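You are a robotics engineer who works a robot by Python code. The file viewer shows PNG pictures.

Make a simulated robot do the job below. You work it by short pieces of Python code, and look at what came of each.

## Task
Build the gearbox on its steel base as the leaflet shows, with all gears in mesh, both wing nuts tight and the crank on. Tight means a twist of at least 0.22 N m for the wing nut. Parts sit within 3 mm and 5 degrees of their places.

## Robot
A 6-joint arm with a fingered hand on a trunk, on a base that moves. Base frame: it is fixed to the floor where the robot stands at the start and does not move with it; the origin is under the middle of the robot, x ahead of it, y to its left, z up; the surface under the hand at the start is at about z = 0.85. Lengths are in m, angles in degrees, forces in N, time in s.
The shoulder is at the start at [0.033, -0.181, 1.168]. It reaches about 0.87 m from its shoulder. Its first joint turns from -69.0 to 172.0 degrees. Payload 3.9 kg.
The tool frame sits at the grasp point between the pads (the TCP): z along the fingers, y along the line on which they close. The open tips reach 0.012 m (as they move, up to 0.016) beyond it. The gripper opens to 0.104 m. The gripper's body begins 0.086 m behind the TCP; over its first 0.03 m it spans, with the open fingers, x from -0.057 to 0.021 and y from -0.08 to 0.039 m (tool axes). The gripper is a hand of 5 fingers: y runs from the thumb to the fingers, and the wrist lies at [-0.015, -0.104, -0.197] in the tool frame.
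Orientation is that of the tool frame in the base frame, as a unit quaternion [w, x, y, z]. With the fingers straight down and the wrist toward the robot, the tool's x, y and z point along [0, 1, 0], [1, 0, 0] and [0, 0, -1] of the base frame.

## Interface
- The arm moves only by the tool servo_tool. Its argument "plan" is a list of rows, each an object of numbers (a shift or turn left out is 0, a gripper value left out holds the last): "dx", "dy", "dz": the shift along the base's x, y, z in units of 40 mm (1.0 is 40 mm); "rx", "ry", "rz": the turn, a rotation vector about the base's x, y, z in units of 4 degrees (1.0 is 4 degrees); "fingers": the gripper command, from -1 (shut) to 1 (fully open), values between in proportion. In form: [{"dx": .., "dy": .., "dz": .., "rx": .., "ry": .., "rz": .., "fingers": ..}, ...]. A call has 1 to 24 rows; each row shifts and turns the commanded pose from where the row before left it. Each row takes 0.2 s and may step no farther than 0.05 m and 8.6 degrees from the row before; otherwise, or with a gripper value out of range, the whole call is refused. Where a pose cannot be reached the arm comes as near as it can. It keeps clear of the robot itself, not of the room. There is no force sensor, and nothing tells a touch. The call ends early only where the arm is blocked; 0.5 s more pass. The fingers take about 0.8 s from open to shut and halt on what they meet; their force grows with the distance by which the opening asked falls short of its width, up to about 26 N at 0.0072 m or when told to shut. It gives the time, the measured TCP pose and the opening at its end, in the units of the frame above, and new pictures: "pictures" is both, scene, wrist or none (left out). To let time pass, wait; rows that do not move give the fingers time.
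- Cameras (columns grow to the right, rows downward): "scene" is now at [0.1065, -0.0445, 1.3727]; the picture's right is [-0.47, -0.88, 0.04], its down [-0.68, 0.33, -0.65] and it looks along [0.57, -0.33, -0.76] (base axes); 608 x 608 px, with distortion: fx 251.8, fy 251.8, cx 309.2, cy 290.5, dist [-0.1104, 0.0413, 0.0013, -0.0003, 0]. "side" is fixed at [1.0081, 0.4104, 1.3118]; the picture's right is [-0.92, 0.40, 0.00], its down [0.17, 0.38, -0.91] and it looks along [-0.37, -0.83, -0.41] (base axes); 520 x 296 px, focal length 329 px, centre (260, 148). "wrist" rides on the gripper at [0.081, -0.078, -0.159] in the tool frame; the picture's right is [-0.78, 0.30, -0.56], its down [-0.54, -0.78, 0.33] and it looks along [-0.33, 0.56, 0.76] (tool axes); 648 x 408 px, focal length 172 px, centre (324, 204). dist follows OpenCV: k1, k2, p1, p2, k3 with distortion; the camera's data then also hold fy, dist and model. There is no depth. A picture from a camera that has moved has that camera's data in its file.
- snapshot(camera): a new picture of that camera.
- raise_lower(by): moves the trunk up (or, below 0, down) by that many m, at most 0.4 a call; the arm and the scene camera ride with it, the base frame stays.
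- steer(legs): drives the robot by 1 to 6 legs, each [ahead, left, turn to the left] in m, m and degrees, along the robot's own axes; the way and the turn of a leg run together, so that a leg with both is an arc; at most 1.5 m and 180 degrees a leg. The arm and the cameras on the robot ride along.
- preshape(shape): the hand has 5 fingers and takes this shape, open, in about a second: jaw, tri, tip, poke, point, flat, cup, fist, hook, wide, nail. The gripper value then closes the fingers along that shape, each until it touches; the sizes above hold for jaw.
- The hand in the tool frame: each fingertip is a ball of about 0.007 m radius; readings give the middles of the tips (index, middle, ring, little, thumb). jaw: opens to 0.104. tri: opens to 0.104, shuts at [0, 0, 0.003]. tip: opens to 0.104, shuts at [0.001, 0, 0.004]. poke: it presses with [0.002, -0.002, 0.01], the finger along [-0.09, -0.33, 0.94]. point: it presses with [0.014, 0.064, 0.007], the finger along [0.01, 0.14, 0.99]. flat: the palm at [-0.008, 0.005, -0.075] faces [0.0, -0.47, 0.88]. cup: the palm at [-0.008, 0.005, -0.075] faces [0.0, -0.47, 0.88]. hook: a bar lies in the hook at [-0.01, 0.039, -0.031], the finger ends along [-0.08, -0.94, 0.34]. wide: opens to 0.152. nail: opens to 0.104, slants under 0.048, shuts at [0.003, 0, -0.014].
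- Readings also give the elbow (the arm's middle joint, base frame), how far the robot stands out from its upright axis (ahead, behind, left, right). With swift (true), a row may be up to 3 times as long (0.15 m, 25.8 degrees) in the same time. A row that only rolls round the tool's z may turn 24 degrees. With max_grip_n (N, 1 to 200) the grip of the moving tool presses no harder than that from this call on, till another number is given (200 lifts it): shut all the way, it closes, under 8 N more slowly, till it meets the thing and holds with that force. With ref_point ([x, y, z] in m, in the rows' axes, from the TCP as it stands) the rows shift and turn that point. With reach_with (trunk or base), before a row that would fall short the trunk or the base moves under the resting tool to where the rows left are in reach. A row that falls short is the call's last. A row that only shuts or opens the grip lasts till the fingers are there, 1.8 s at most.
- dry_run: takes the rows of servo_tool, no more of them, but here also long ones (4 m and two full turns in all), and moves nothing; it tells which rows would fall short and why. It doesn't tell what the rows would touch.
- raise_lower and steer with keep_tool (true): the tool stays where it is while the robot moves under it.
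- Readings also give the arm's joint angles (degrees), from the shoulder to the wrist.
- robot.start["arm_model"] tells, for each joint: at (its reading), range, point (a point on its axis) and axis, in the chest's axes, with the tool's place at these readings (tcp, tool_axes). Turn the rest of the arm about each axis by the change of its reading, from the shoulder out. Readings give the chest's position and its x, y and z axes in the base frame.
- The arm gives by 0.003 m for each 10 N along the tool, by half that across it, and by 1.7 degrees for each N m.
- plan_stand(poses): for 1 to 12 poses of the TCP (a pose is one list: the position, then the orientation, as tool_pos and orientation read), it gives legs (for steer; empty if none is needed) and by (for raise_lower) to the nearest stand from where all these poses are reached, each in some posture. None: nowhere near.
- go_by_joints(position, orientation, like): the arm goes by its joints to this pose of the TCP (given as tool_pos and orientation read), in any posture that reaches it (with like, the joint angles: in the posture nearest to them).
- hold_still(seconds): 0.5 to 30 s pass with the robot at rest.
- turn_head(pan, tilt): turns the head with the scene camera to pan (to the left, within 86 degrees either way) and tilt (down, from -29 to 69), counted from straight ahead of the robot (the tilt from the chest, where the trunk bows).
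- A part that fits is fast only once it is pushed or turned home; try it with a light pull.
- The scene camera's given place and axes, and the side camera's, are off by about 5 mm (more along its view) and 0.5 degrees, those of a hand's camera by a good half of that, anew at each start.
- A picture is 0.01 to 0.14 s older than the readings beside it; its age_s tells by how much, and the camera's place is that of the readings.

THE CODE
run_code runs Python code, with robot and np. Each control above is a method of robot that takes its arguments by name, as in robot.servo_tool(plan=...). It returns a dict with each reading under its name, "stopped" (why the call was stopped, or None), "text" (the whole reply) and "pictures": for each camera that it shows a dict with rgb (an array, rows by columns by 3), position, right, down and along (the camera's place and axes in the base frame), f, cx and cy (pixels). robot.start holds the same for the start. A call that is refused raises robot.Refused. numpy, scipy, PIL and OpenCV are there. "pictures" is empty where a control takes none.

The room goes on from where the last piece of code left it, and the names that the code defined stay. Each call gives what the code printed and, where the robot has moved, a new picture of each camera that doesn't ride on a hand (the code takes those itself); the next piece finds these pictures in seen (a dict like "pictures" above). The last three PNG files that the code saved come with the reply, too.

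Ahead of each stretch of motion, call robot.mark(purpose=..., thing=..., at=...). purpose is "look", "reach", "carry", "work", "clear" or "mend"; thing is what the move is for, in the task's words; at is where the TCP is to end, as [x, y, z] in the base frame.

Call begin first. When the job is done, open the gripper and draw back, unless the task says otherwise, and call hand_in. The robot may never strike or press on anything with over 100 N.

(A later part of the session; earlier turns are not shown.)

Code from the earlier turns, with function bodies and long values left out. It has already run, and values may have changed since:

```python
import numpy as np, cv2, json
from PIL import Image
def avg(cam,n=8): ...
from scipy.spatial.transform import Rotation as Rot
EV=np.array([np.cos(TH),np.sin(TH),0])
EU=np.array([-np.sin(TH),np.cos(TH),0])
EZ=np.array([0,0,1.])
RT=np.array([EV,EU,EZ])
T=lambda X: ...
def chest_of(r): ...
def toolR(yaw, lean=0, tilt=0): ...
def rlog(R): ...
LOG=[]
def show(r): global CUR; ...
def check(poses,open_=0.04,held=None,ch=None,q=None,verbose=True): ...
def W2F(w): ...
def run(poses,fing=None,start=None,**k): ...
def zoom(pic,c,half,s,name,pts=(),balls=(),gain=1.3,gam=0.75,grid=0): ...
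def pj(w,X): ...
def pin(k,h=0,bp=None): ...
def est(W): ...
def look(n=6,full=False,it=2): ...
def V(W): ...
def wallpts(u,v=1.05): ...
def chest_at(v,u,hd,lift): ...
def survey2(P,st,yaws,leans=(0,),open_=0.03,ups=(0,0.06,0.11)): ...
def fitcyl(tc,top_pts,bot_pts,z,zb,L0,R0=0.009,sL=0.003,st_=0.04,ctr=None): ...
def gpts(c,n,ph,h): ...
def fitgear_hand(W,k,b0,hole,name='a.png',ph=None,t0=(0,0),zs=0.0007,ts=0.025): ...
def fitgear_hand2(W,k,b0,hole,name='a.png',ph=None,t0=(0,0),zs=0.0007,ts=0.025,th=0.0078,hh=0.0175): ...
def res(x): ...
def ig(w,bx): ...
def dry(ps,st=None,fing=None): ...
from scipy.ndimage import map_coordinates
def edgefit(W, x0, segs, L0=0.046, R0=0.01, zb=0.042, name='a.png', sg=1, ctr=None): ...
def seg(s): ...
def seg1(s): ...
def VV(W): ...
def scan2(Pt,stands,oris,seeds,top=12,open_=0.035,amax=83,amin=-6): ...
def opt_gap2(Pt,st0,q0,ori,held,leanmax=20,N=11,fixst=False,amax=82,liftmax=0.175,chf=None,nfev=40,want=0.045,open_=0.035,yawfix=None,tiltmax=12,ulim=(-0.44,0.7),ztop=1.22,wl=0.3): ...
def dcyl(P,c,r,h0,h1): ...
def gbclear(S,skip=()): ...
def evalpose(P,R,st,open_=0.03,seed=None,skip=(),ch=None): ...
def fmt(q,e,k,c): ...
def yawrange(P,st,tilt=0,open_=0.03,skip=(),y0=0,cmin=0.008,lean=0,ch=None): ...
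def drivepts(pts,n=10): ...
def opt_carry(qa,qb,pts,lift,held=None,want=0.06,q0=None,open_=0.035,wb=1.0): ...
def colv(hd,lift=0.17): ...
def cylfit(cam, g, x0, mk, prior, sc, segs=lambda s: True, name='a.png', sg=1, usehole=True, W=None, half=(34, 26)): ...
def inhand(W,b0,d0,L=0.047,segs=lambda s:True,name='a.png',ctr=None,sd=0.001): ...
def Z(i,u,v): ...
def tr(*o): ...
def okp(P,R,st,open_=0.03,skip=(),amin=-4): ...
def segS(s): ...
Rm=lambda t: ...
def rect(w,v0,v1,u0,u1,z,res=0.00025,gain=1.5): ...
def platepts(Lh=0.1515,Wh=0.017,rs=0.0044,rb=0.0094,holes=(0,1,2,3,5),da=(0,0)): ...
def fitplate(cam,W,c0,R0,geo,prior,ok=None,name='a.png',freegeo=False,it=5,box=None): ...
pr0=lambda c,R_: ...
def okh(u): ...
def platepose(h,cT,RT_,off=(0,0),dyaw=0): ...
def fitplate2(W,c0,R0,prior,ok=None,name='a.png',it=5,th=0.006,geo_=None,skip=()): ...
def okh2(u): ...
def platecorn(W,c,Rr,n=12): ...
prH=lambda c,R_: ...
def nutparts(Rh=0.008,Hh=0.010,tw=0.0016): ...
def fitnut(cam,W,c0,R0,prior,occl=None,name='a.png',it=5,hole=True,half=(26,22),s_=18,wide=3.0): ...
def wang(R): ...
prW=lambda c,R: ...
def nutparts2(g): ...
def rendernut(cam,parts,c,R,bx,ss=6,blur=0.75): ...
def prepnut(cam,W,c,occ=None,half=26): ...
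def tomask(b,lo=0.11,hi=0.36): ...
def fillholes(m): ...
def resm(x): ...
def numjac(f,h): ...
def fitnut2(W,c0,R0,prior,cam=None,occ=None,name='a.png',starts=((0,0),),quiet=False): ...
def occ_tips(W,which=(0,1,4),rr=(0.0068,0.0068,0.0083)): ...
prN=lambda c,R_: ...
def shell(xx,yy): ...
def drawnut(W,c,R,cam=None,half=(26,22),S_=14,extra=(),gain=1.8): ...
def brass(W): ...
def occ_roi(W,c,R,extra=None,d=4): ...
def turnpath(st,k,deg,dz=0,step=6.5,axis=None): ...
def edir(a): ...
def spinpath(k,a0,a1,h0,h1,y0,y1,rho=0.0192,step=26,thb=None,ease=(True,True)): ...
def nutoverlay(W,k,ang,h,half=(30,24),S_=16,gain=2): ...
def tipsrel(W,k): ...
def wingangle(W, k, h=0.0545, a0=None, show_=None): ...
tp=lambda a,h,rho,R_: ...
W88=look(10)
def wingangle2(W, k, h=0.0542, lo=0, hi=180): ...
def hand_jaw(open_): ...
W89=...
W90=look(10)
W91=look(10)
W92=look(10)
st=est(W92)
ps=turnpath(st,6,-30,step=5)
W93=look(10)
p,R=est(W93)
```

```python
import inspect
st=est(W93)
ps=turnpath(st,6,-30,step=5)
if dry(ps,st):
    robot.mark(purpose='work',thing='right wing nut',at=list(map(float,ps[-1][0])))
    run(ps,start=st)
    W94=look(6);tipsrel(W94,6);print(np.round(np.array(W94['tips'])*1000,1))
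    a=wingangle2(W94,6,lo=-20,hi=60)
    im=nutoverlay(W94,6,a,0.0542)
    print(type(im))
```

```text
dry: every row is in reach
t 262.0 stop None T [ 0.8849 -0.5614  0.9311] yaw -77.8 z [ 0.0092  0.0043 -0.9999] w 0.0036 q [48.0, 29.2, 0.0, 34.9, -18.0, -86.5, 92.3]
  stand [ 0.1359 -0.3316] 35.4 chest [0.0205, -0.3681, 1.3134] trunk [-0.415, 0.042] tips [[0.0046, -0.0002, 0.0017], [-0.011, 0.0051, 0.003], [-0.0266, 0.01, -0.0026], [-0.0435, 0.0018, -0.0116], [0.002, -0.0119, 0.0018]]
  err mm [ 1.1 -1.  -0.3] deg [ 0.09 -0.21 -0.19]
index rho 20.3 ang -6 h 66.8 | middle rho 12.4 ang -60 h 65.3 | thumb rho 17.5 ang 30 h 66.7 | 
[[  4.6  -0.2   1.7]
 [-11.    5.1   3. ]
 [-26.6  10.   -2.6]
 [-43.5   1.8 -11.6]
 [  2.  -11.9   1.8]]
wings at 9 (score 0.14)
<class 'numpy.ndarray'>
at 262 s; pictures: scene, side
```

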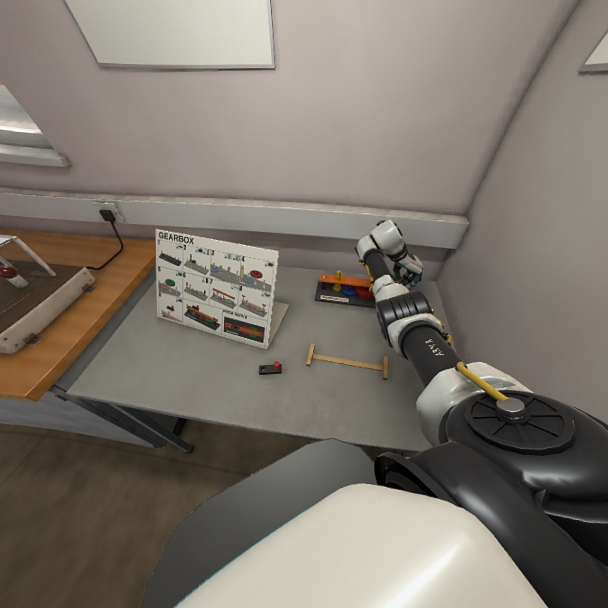

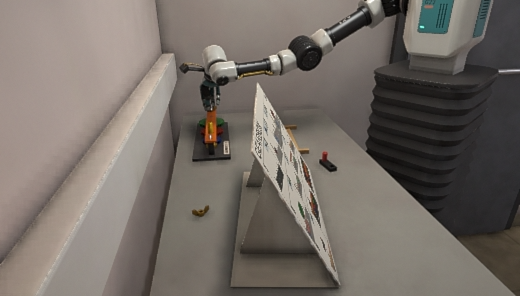

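```python
from PIL import Image
im=nutoverlay(W94,6,9,0.0542)
Image.fromarray(im).save('a.png')
Image.fromarray(W94['rgb']).resize((1296,816),Image.BICUBIC).save('b.png')
for l in LOG[-10:]:
    print(l['time'],T(l['tool_pos']),l['width'],np.round(np.array(l['fingertips'])*1000,1).tolist())
```

```text
243.8 [ 0.9023 -0.5897  0.9415] 0.0435 [[8.3, 29.9, 4.4], [-8.9, 29.8, 4.1], [-24.6, -7.2, -56.1], [-36.9, -7.8, -62.5], [-2.3, -27.0, 2.4]]
245.9 [ 0.8898 -0.5859  0.9329] 0.0447 [[8.3, 29.9, 4.4], [-8.9, 29.8, 4.1], [-24.6, -7.2, -56.1], [-36.9, -7.8, -62.5], [-0.9, -30.5, 4.4]]
247.2 [ 0.8796 -0.5704  0.9368] 0.0469 [[8.3, 29.9, 4.4], [-8.9, 29.8, 4.1], [-24.6, -7.2, -56.1], [-36.9, -7.8, -62.5], [-1.4, -32.9, 3.1]]
248.1 [ 0.8799 -0.5698  0.9368] 0.0974 [[6.3, 56.8, 3.0], [-10.8, 58.0, 3.7], [-27.7, 54.0, 1.4], [-44.6, 47.9, -13.5], [-0.2, -58.5, 2.1]]
251.7 [ 0.8619 -0.5475  0.9323] 0.0522 [[5.5, 32.6, 4.3], [-11.0, 33.4, 3.6], [-26.7, 33.8, -0.3], [-42.9, 36.3, -11.4], [0.6, -34.1, 2.9]]
254.9 [ 0.8633 -0.5446  0.9302] 0.0057 [[5.5, 1.3, 2.4], [-12.5, 7.8, 3.7], [-26.6, 10.0, -2.6], [-43.8, 2.7, -12.2], [0.8, -10.8, 0.3]]
256.5 [ 0.8697 -0.5429  0.9306] 0.0048 [[5.0, 1.0, 1.9], [-12.1, 8.3, 3.8], [-26.6, 10.0, -2.6], [-43.5, 1.8, -11.6], [0.2, -11.3, 1.3]]
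258.5 [ 0.8791 -0.5452  0.9307] 0.004 [[5.0, 1.0, 1.9], [-10.0, 6.5, 3.7], [-26.6, 10.0, -2.6], [-43.5, 1.8, -11.6], [1.4, -11.6, 0.5]]
260.3 [ 0.8835 -0.5526  0.9313] 0.0034 [[4.6, -0.2, 1.7], [-10.6, 6.3, 4.4], [-26.6, 10.0, -2.6], [-43.5, 1.8, -11.6], [2.0, -11.9, 1.8]]
262.0 [ 0.8849 -0.5614  0.9311] 0.0036 [[4.6, -0.2, 1.7], [-11.0, 5.1, 3.0], [-26.6, 10.0, -2.6], [-43.5, 1.8, -11.6], [2.0, -11.9, 1.8]]
at 262 s; pictures: a.png, b.png
```

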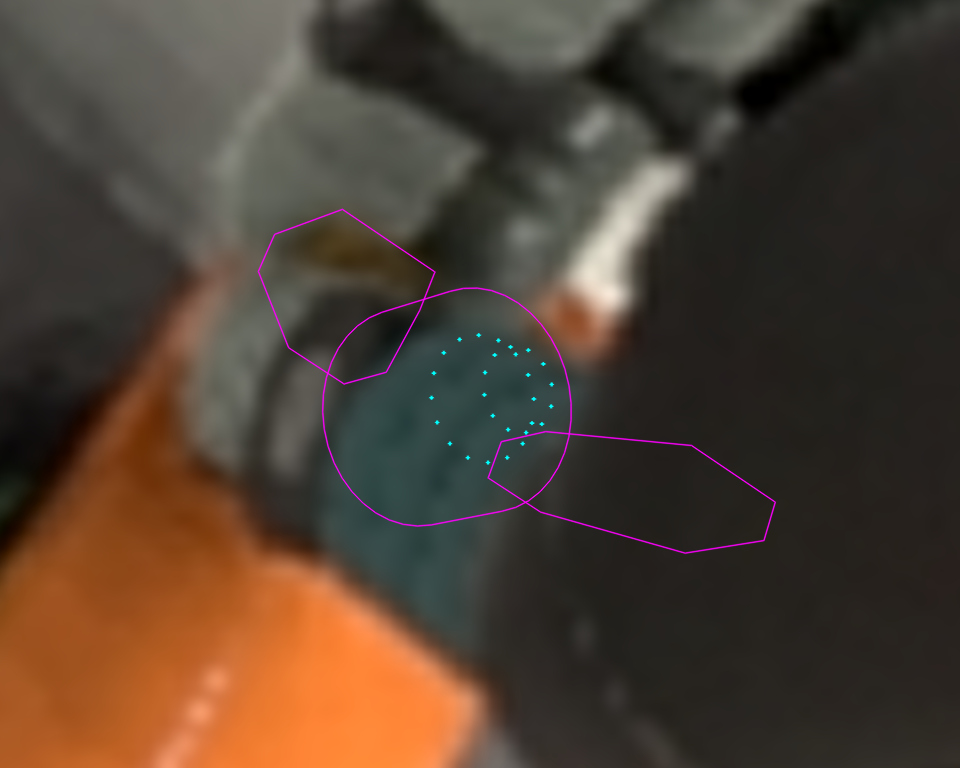

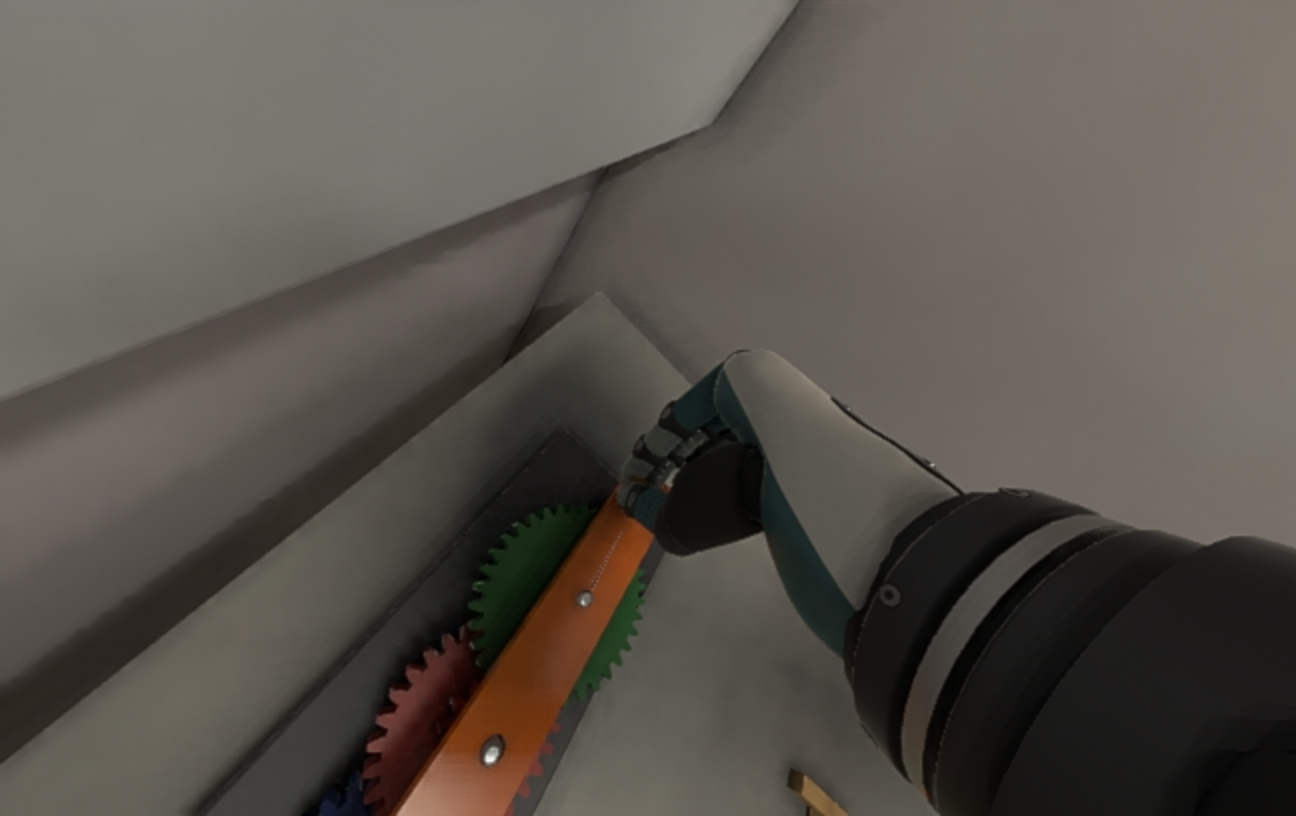

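```python
names=[n for n in ['W86','W87','W88','W89','W90','W91','W92','W93','W94'] if n in globals()]
tiles=[]
for n in names:
    W=globals()[n]
    p,R=est(W);y=RT@R[:,1]
    print(n,T(p).round(4),'yaw %.1f'%np.degrees(np.arctan2(y[1],y[0])),np.round(np.array(W['tips'])[[0,1,4]]*1000,1).tolist());tipsrel(W,6)
    c=pj(V(W),pin(6,0.062))[0]
    z=zoom(W,c,(30,24),7,None,gain=2.2,gam=0.9);cv2.putText(z,n,(5,20),0,0.7,(255,255,0),2);tiles.append(z)
while len(tiles)%3:tiles.append(np.zeros_like(tiles[0]))
Image.fromarray(np.vstack([np.hstack(tiles[i:i+3]) for i in range(0,len(tiles),3)])).save('a.png')
```

```text
W86 [ 0.9022 -0.591   0.9404] yaw -24.9 [[8.3, 29.9, 4.4], [-8.9, 29.8, 4.1], [-2.3, -27.0, 2.4]]
index rho 74.2 ang -31 h 72.9 | middle rho 77.7 ang -43 h 73.2 | thumb rho 24.7 ang -72 h 75.0 | 
W87 [ 0.889  -0.5873  0.9332] yaw -24.9 [[8.3, 29.9, 4.4], [-8.9, 29.8, 4.1], [-0.9, -30.5, 4.4]]
index rho 61.0 ang -34 h 66.0 | middle rho 65.8 ang -49 h 66.2 | thumb rho 18.8 ang -115 h 65.7 | 
W88 [ 0.8793 -0.5703  0.9354] yaw -15.2 [[8.3, 29.9, 4.4], [-8.9, 29.8, 4.1], [-1.4, -32.9, 3.1]]
index rho 43.0 ang -16 h 68.0 | middle rho 46.5 ang -38 h 68.4 | thumb rho 22.3 ang -168 h 69.3 | 
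W89 [ 0.8608 -0.5467  0.9312] yaw 42.3 [[5.5, 32.6, 4.3], [-11.0, 33.4, 3.6], [0.6, -34.1, 2.9]]
index rho 39.6 ang 72 h 64.0 | middle rho 35.3 ang 47 h 64.6 | thumb rho 35.5 ang -162 h 65.2 | 
W90 [ 0.8619 -0.5444  0.9303] yaw 42.4 [[5.5, 1.3, 2.4], [-12.5, 7.8, 3.7], [0.8, -10.8, 0.3]]
index rho 21.2 ang 117 h 64.9 | middle rho 12.3 ang 54 h 63.5 | thumb rho 17.1 ang 155 h 66.9 | 
W91 [ 0.8698 -0.5426  0.9312] yaw 12.8 [[5.0, 1.0, 1.9], [-12.1, 8.3, 3.8], [0.2, -11.3, 1.3]]
index rho 20.8 ang 88 h 66.3 | middle rho 13.0 ang 26 h 64.4 | thumb rho 16.8 ang 127 h 66.8 | 
W92 [ 0.8781 -0.5461  0.9308] yaw -17.5 [[5.0, 1.0, 1.9], [-10.0, 6.5, 3.7], [1.4, -11.6, 0.5]]
index rho 20.3 ang 55 h 65.9 | middle rho 12.4 ang 4 h 64.0 | thumb rho 17.1 ang 95 h 67.3 | 
W93 [ 0.8829 -0.5527  0.9314] yaw -47.6 [[4.6, -0.2, 1.7], [-10.6, 6.3, 4.4], [2.0, -11.9, 1.8]]
index rho 19.3 ang 27 h 66.7 | middle rho 12.1 ang -31 h 63.9 | thumb rho 17.4 ang 65 h 66.6 | 
W94 [ 0.8847 -0.5617  0.9314] yaw -77.7 [[4.6, -0.2, 1.7], [-11.0, 5.1, 3.0], [2.0, -11.9, 1.8]]
index rho 20.3 ang -6 h 66.8 | middle rho 12.4 ang -60 h 65.3 | thumb rho 17.5 ang 30 h 66.7 |
at 262 s; pictures: a.png
```

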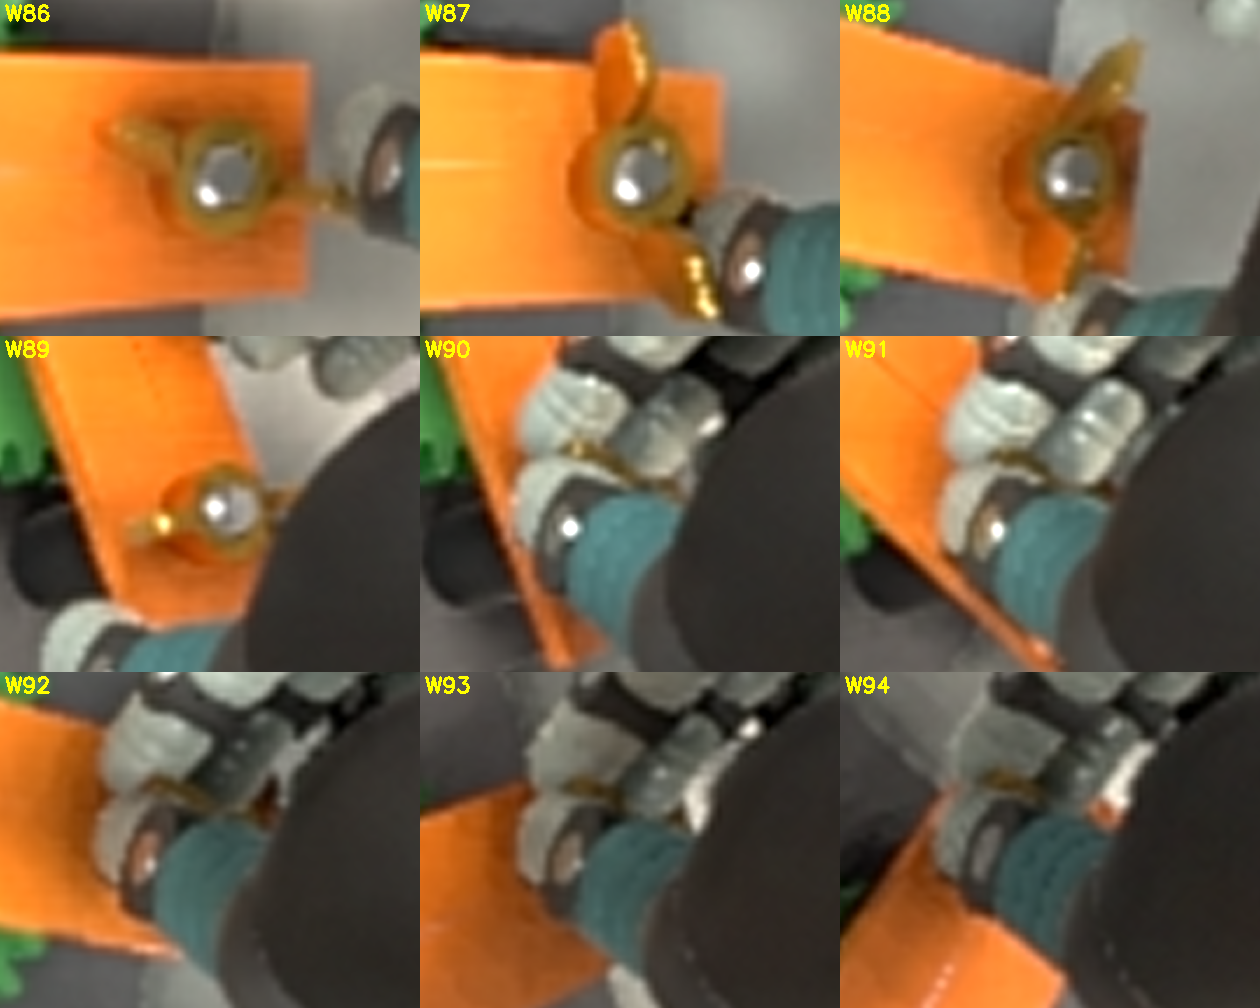

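```python
ch=chest_of(CUR);q=np.array(CUR['joint angles'],float)
p94,R94=est(W94)
loc=R94.T@(p94-pin(6));print('tcp rel stud in tool axes',loc*1000)
for dy in (-20,-10):
    R=toolR(-78+dy);P=pin(6)+R@loc
    print(-78+dy,fmt(*evalpose(P,R,None,0.01,q,('s6',),ch)))
for yw in range(-78,130,12):
    R=toolR(yw);P=pin(6)+R@loc
    q,e,k,c=evalpose(P,R,(0,0,35),0.05,q,('s6',),ch);print(yw,fmt(q,e,k,c))
```

```text
tcp rel stud in tool axes [ 15.3271   6.5806 -68.275 ]
-98 [67, 27, 2, -24, -82, 110] E0.037 duct 21
-88 [64, 28, 6, -25, -79, 103] E0.008 duct 18
-78 [50, 29, 31, -19, -85, 92] green 20
-66 [42, 31, 45, -14, -84, 82] green 20
-54 [35, 33, 55, -9, -82, 73] green 20
-42 [30, 35, 62, -3, -78, 64] green 20
-30 [25, 38, 68, 5, -74, 55] green 20
-18 [20, 41, 73, 13, -69, 45] green 20
-6 [17, 45, 75, 23, -65, 35] green 20
6 [15, 49, 76, 34, -60, 22] green 19
18 [14, 52, 76, 45, -57, 8] green 19
30 [15, 54, 73, 57, -57, -9] green 19
42 [19, 55, 68, 67, -61, -28] p5 12
54 [25, 54, 60, 73, -68, -46] p5 8
66 [35, 51, 48, 73, -77, -64] p5 9
78 [48, 48, 32, 67, -86, -83] E0.007 p5 9
90 [50, 47, 32, 65, -97, -95] E0.056 p5 21
102 [52, 45, 32, 61, -106, -106] E0.075 green 34
114 [53, 43, 32, 55, -113, -118] E0.087 green 47
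126 [54, 42, 32, 49, -115, -131] E0.093 green 46
at 262 s; pictures: none, as the robot has not moved
```

```python
for n in ['W89','W90','W91','W92','W93','W94']:
    W=globals()[n];p,R=est(W);print(n,(R.T@(p-pin(6))*1000).round(1),'raw',(W['tR'].T@(W['tp']-pin(6))*1000).round(1), 'corr',(T(p)-T(W['tp']))*1000)
def swing(st,k,y1,loc1,hup=0.004,step=8.0,lead=1):
    # swing the open hand round stud k to yaw y1; loc1 = TCP relative to stud in tool x,y and height
    p,R=st;y=RT@R[:,1];y0=np.degrees(np.arctan2(y[1],y[0]));d=p-pin(k);l0=np.array([d@toolR(y0)[:,0],d@toolR(y0)[:,1],d[2]])
    n=int(np.ceil(abs(y1-y0)/step))+1;w=np.ones(n);w[0]=w[-1]=0.5;s=np.cumsum(w)/w.sum();o=[]
    E=rlog(R@toolR(y0).T)
    for t in s:
        Ry=toolR(y0+(y1-y0)*t);f=min(1,t*3);l=l0+(np.array(loc1)-l0)*f
        o.append((pin(k)+Ry[:,0]*l[0]+Ry[:,1]*l[1]+EZ*(l[2]+hup*np.sin(np.pi*t)**0.5 if t<0.999 else l[2]),Rot.from_rotvec(E*(1-f)).as_matrix()@Ry))
    return o
st=est(W94)
ps=[st,st]+swing(st,6,62,(0.0145,0.0,0.0692))
check(ps,0.052);dry(ps,st)
```

```text
W89 [ 14.3   1.9 -68.1] raw [ 13.    2.1 -69.2] corr [-1.095   0.7997 -1.0945]
W90 [ 15.2   4.4 -67.2] raw [ 14.1   5.3 -67.1] corr [-1.3607  0.2008  0.0511]
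W91 [ 15.5   4.7 -68.1] raw [ 15.2   4.5 -67.5] corr [0.1784 0.2316 0.5942]
W92 [ 15.    5.  -67.7] raw [ 16.2   5.7 -67.5] corr [-1.0379 -0.8181  0.0969]
W93 [ 14.4   5.2 -68.3] raw [ 15.    5.5 -68.2] corr [-0.6534 -0.0828  0.1292]
W94 [ 15.3   6.6 -68.3] raw [ 15.6   6.2 -67.9] corr [-0.1674 -0.3517  0.3229]
rows 21 ikerr 0.0000 jm 28 maxdq 12 alpha 29..57 elb min 35 |j6| min 57 {'duct': 0.033, 'wall': 0.079, 'wallR': 0.038} end [ 29.  54.   0.  55.  76. -74. -57.]
dry: every row is in reach
at 262 s; pictures: scene, side
```

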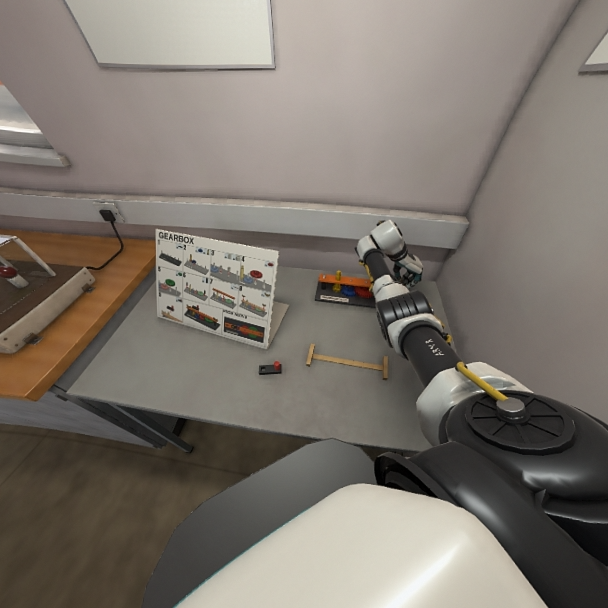

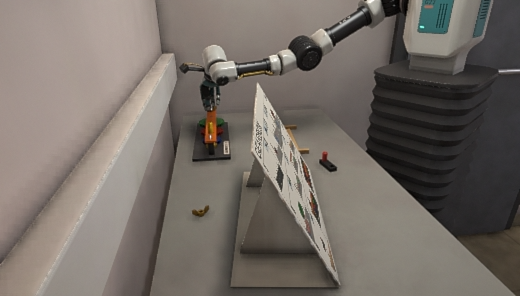

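```python
tgt=pin(6,0.0692)+toolR(62)[:,0]*0.0145
robot.mark(purpose='work',thing='right wing nut',at=list(map(float,tgt)))
show(robot.servo_tool(plan=[dict(fingers=W2F(0.054))]))
W95=look(5);st=est(W95);print((st[1].T@(st[0]-pin(6))*1000).round(1));tipsrel(W95,6)
ps=swing(st,6,62,(0.0145,0.0,0.0692))
if dry(ps,st):
    run(ps,start=st)
    W96=look(6);st=est(W96);print((st[1].T@(st[0]-pin(6))*1000).round(1));tipsrel(W96,6)
    a=wingangle2(W96,6,lo=-30,hi=60);a5=wingangle2(W95,6,lo=-30,hi=60)
    Image.fromarray(np.hstack([nutoverlay(W95,6,a5,0.054,S_=11),nutoverlay(W96,6,a,0.054,S_=11)])).save('a.png')
```

```text
t 264.2 stop None T [ 0.8827 -0.5612  0.9311] yaw -77.8 z [ 0.0019  0.0005 -1.    ] w 0.0547 q [48.1, 29.1, 0.0, 34.5, -18.0, -86.7, 92.2]
  stand [ 0.136  -0.3316] 35.4 chest [0.0175, -0.3679, 1.3133] trunk [-0.415, 0.042] tips [[0.0061, 0.0339, 0.0043], [-0.0111, 0.0347, 0.0041], [-0.0264, 0.034, -0.0003], [-0.0424, 0.0363, -0.0124], [-0.0001, -0.0356, 0.0029]]
[ 12.1   6.8 -68.6]
index rho 44.6 ang -54 h 64.3 | middle rho 41.6 ang -76 h 64.5 | thumb rho 31.1 ang 80 h 65.8 | 
dry: every row is in reach
t 268.5 stop None T [ 0.8545 -0.5517  0.9315] yaw 61.6 z [ 0.0002  0.002  -1.    ] w 0.0547 q [29.2, 53.4, 0.0, 54.9, 75.2, -73.7, -56.7]
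  stand [ 0.136  -0.3316] 35.4 chest [0.0185, -0.3692, 1.3122] trunk [-0.415, 0.042] tips [[0.0061, 0.0339, 0.0043], [-0.0111, 0.0347, 0.0041], [-0.0264, 0.034, -0.0003], [-0.0424, 0.0363, -0.0124], [-0.0001, -0.0356, 0.0029]]
  err mm [-1.7 -0.2 -0.7] deg [ 0.11 -0.01 -0.39]
[ 15.5   0.1 -68.5]
index rho 40.1 ang 94 h 64.3 | middle rho 34.9 ang 69 h 64.5 | thumb rho 38.8 ang -142 h 65.5 | 
wings at 16 (score 0.25)
wings at 18 (score 0.20)
at 268 s; pictures: scene, side, a.png
```

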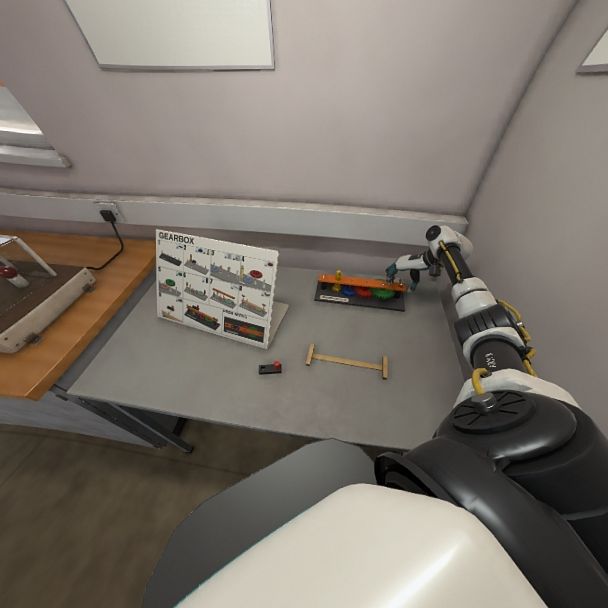

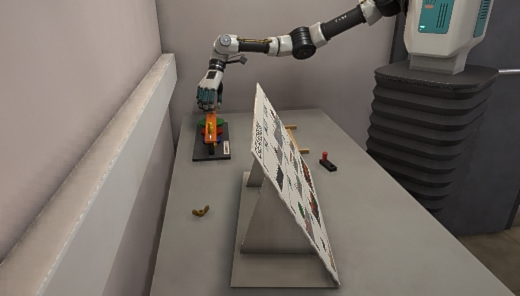

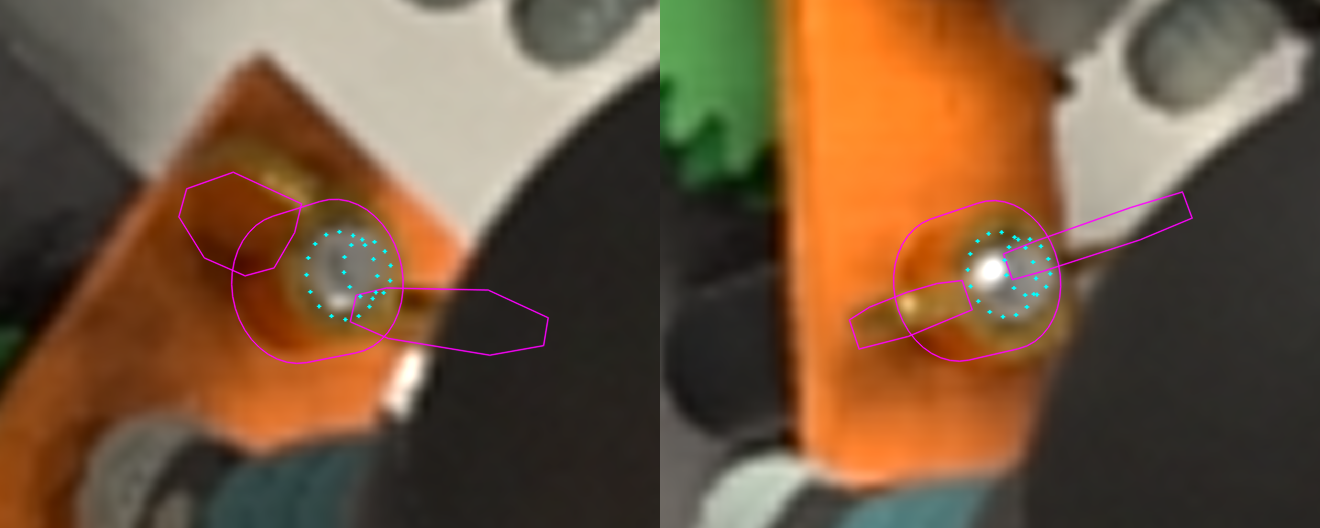

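```python
def rectc(W,k,h,half=0.026,S=14000,gain=2.0):
    w=V(W);n=int(2*half*S);g=(np.arange(n)+.5)/S-half
    A,B=np.meshgrid(g,g)  # picture up = +v, left = +u
    P=pin(k,h)+(-B.reshape(-1,1))*EV+(-A.reshape(-1,1))*EU
    u=pj(w,P);F=W['f32'].astype(np.float32)
    im=np.stack([map_coordinates(F[...,c],u[:,::-1].T,order=3) for c in range(3)],-1).reshape(n,n,3)
    im=np.clip(255*(np.clip(im,0,None)*gain/255)**0.9,0,255).astype(np.uint8).copy()
    c=n//2
    cv2.circle(im,(c,c),int(0.0075*S),(0,255,255),1,cv2.LINE_AA);cv2.drawMarker(im,(c,c),(255,0,255),0,14,1)
    return im
rows_=[]
for h in (0.0633,0.0679):
    rows_.append(np.hstack([rectc(W,6,h,S=8000) for W in (W88,W89,W95,W96)]))
Image.fromarray(np.vstack(rows_)).save('a.png')
for W in (W88,W89,W95,W96):print(T(V(W)['position'])-T(pin(6,0.063)))
```

```text
[-0.0449  0.0889  0.1706]
[-0.1223  0.0186  0.1669]
[0.0765 0.0908 0.1675]
[-0.1238 -0.0242  0.1671]
at 268 s; pictures: a.png
```

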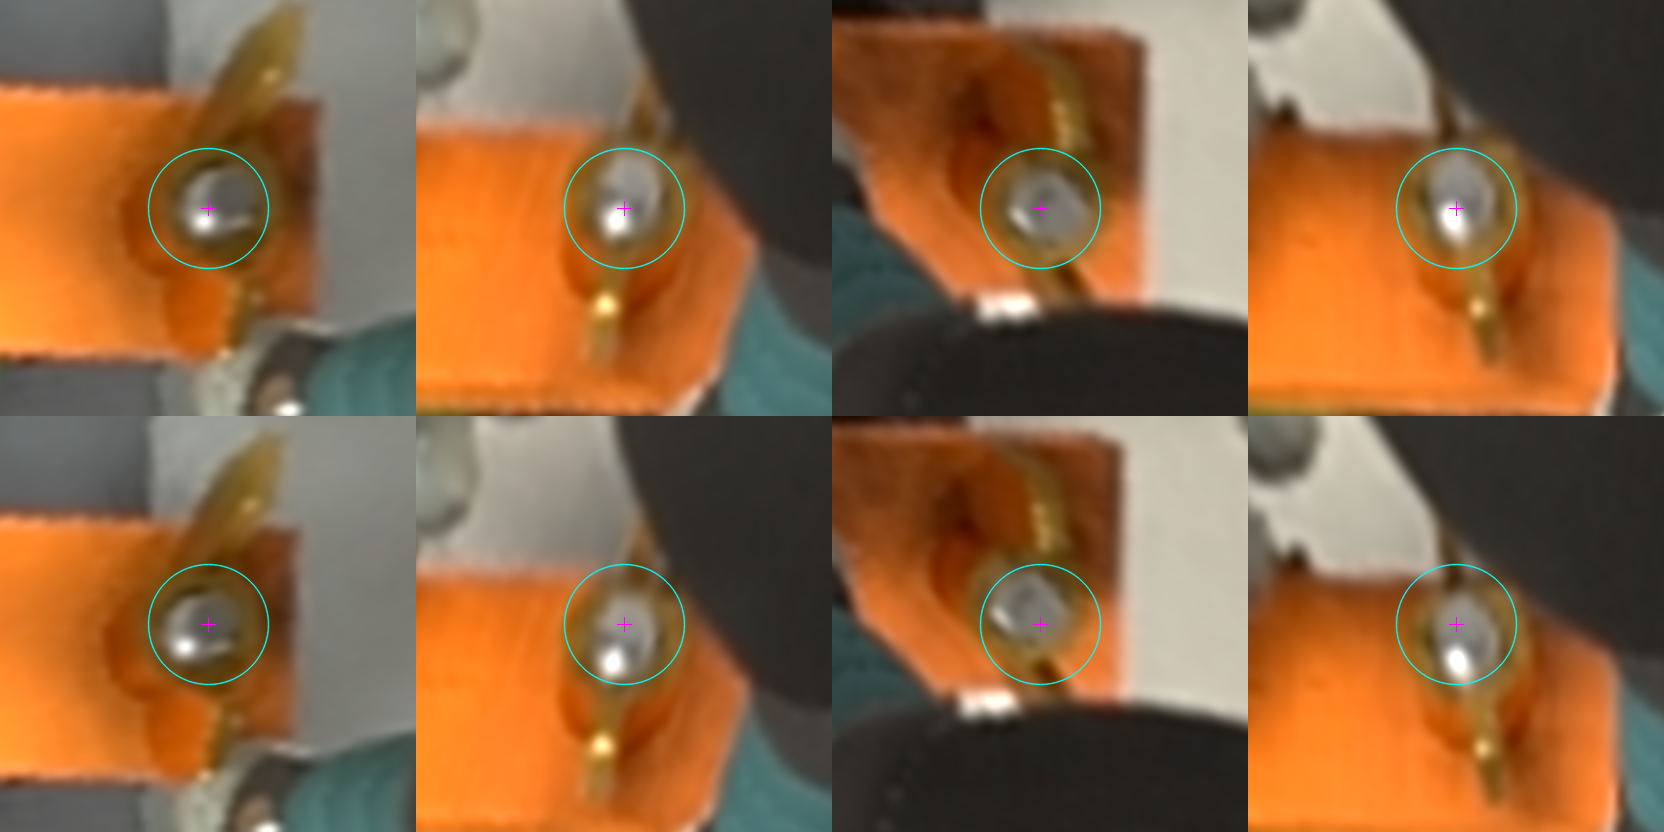

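```python
def nutstate(W,k):
    p,R=est(W);y=RT@R[:,1];print('yaw %.1f'%np.degrees(np.arctan2(y[1],y[0])),'loc',(R.T@(p-pin(k))*1000).round(1),'tips',np.round(np.array(W['tips'])[[0,1,2,4]]*1000,1).tolist());tipsrel(W,k)
robot.mark(purpose='work',thing='right wing nut',at=list(map(float,pin(6,0.0692)+toolR(-78)[:,0]*0.0145)))
stc=est(W96)   # unloaded (commanded) pose
show(robot.servo_tool(plan=[dict(fingers=-1.0)],max_grip_n=200))
W97=look(5);nutstate(W97,6)
Image.fromarray(np.hstack([zoom(W,pj(V(W),pin(6,0.062))[0],(30,24),10,None,gain=2.2,gam=0.9) for W in (W90,W97)])).save('a.png')
```

```text
t 270.2 stop None T [ 0.8545 -0.5516  0.9319] yaw 61.6 z [-0.002   0.0002 -1.    ] w 0.0111 q [29.2, 53.4, 0.0, 55.0, 75.1, -73.7, -56.5]
  stand [ 0.1359 -0.3316] 35.4 chest [0.0183, -0.369, 1.3122] trunk [-0.415, 0.042] tips [[0.0068, 0.008, 0.0043], [-0.011, 0.0132, 0.0053], [-0.0271, 0.0186, 0.0006], [-0.0423, 0.0097, -0.0117], [-0.0002, -0.0207, 0.0053]]
yaw 61.6 loc [ 16.3  -0.  -68.5] tips [[6.8, 8.0, 4.3], [-11.0, 13.2, 5.3], [-27.1, 18.6, 0.6], [-0.2, -20.7, 5.3]]
index rho 24.3 ang 133 h 64.2 | middle rho 14.1 ang 83 h 63.2 | thumb rho 26.2 ang -156 h 63.2 |
at 270 s; pictures: scene, side, a.png
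```

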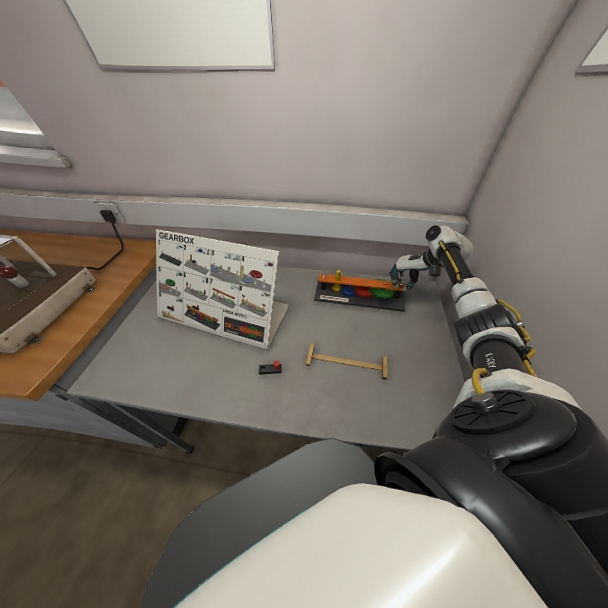

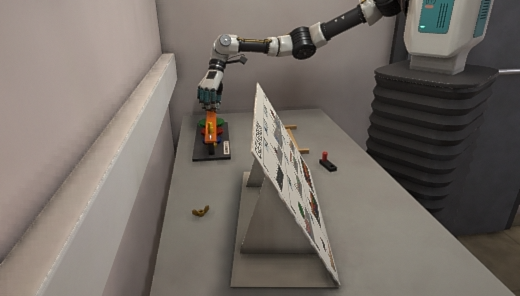

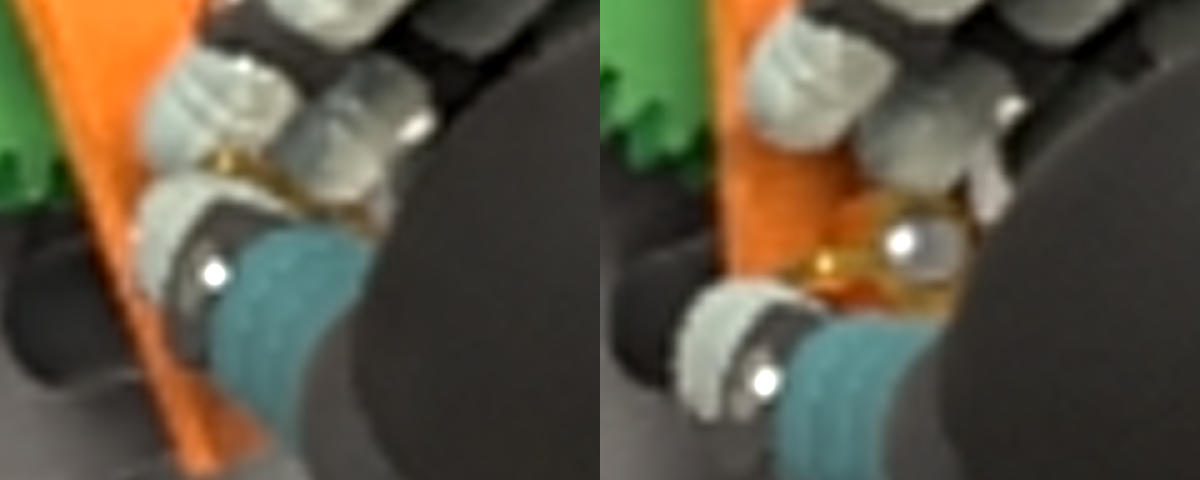

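```python
ps=turnpath(stc,6,-30,step=5)
run(ps,start=stc);stc=ps[-1]
W98=look(5);nutstate(W98,6)
def strip(Ws,k,S_=10):
    Image.fromarray(np.hstack([zoom(W,pj(V(W),pin(k,0.062))[0],(30,24),S_,None,gain=2.2,gam=0.9) for W in Ws])).save('a.png')
strip([W97,W98],6)
```

```text
t 272.2 stop None T [ 0.8612 -0.5432  0.9319] yaw 31.8 z [ 0.0041  0.0049 -1.    ] w 0.0001 q [12.8, 55.2, 0.0, 75.1, 59.6, -56.9, -10.2]
  stand [ 0.136  -0.3316] 35.4 chest [0.0178, -0.3681, 1.313] trunk [-0.415, 0.042] tips [[0.0051, -0.004, 0.0012], [-0.0103, 0.0099, 0.0047], [-0.0275, 0.0105, -0.0013], [-0.043, 0.0004, -0.0121], [-0.002, 0.0003, -0.0014]]
  err mm [0.4 2.  0.4] deg [ 0.13 -0.17  0.11]
yaw 32.0 loc [ 17.3   1.6 -68.6] tips [[5.1, -4.0, 1.2], [-10.3, 9.9, 4.7], [-27.5, 10.5, -1.3], [-2.0, 0.3, -1.4]]
index rho 22.5 ang 129 h 67.4 | middle rho 13.1 ang 64 h 64.0 | thumb rho 15.2 ang 116 h 70.0 |
at 272 s; pictures: scene, side, a.png
```

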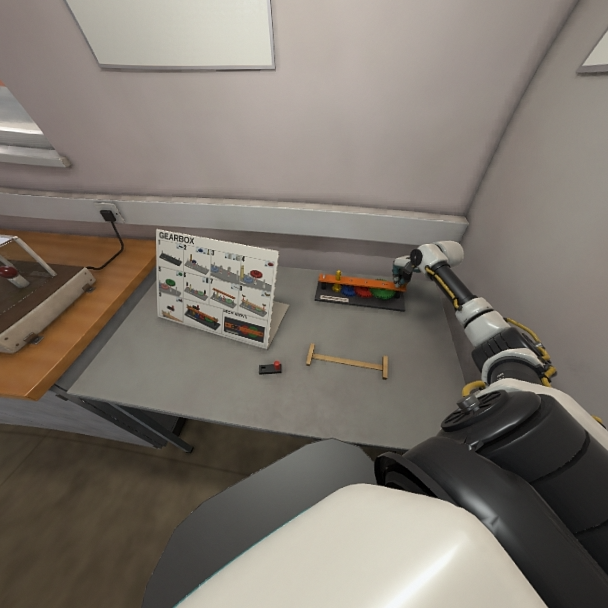

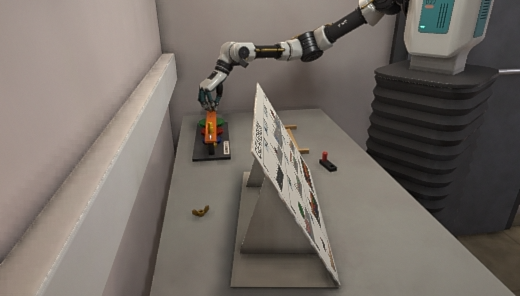

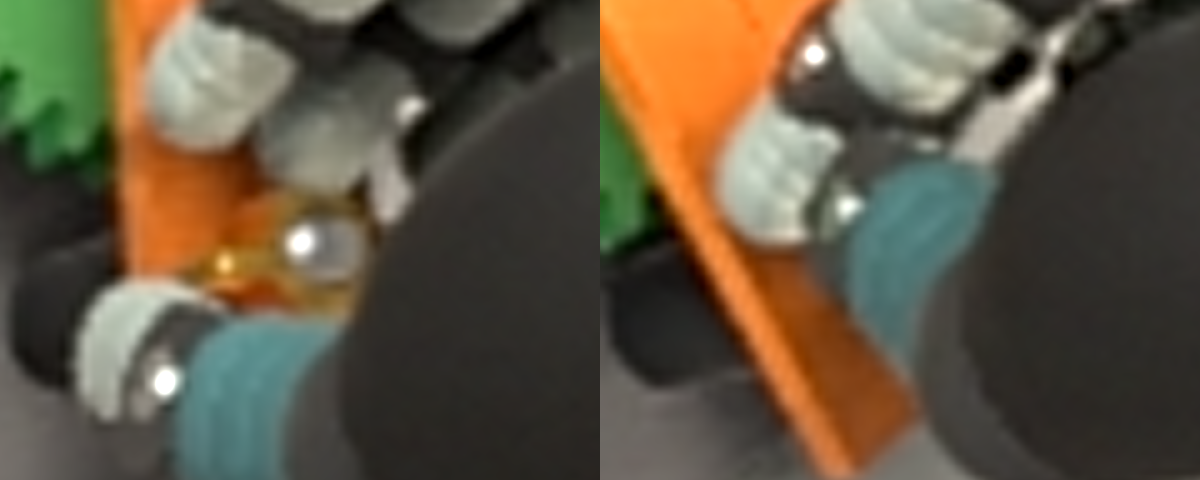

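```python
tl=[nutoverlay(W98,6,a,0.054,S_=10,gain=2.4) for a in (92,170,190)]+[zoom(W98,pj(V(W98),pin(6,0.064))[0],(30,24),10,None,gain=3,gam=0.9)]
Image.fromarray(np.vstack([np.hstack(tl[:2]),np.hstack(tl[2:])])).save('a.png')
S_=avg('scene',6);print(S_.keys())
c=pj(S_,pin(6,0.06))[0] if True else None
Image.fromarray(zoom(S_,c,(30,24),16,None,gain=1.6,gam=0.9)).save('b.png')
```

```text
dict_keys(['position', 'right', 'down', 'along', 'f', 'cx', 'cy', 'fy', 'dist', 'model', 'age_s', 'rgb', 'f32'])
at 272 s; pictures: a.png, b.png
```

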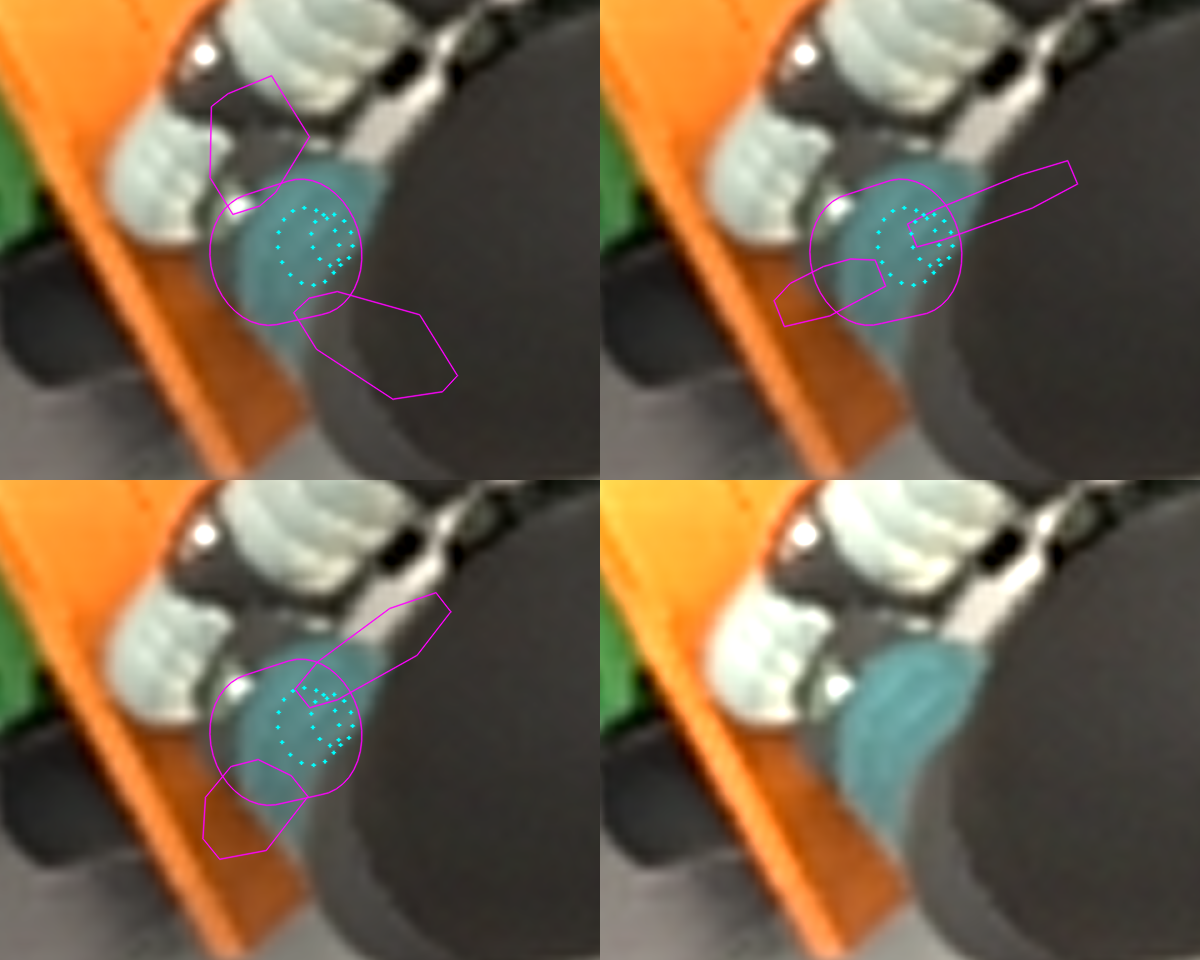

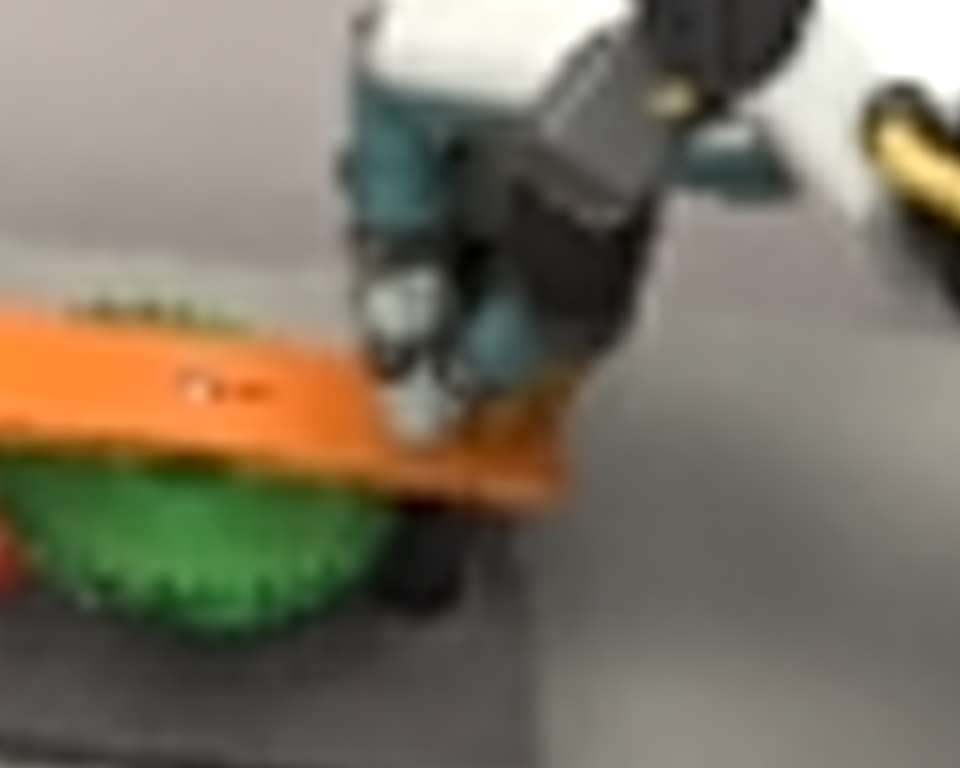

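```python
ps=turnpath(stc,6,-50,step=6.5)
run(ps,start=stc);stc=ps[-1]
W99=look(5);nutstate(W99,6)
strip([W98,W99],6)
S_=avg('scene',6);Image.fromarray(zoom(S_,pj(S_,pin(6,0.06))[0],(30,24),16,None,gain=1.6,gam=0.9)).save('b.png')
```

```text
t 274.4 stop None T [ 0.8748 -0.5422  0.9322] yaw -18.0 z [ 0.0028 -0.0001 -1.    ] w 0.0001 q [19.2, 41.4, 0.0, 75.1, 12.7, -70.6, 46.7]
  stand [ 0.136  -0.3316] 35.4 chest [0.0195, -0.3676, 1.3135] trunk [-0.415, 0.042] tips [[0.0051, -0.004, 0.0012], [-0.0112, 0.0089, 0.0053], [-0.027, 0.0066, -0.0011], [-0.043, 0.0004, -0.0121], [-0.0024, 0.0012, -0.0013]]
  err mm [1.1 1.4 0.7] deg [-0.05 -0.01  0.32]
yaw -17.8 loc [ 16.4   0.  -68.2] tips [[5.1, -4.0, 1.2], [-11.2, 8.9, 5.3], [-27.0, 6.6, -1.1], [-2.4, 1.2, -1.3]]
index rho 21.9 ang 83 h 67.0 | middle rho 10.1 ang 13 h 62.9 | thumb rho 14.0 ang 68 h 69.5 |
at 274 s; pictures: scene, side, a.png, b.png
```

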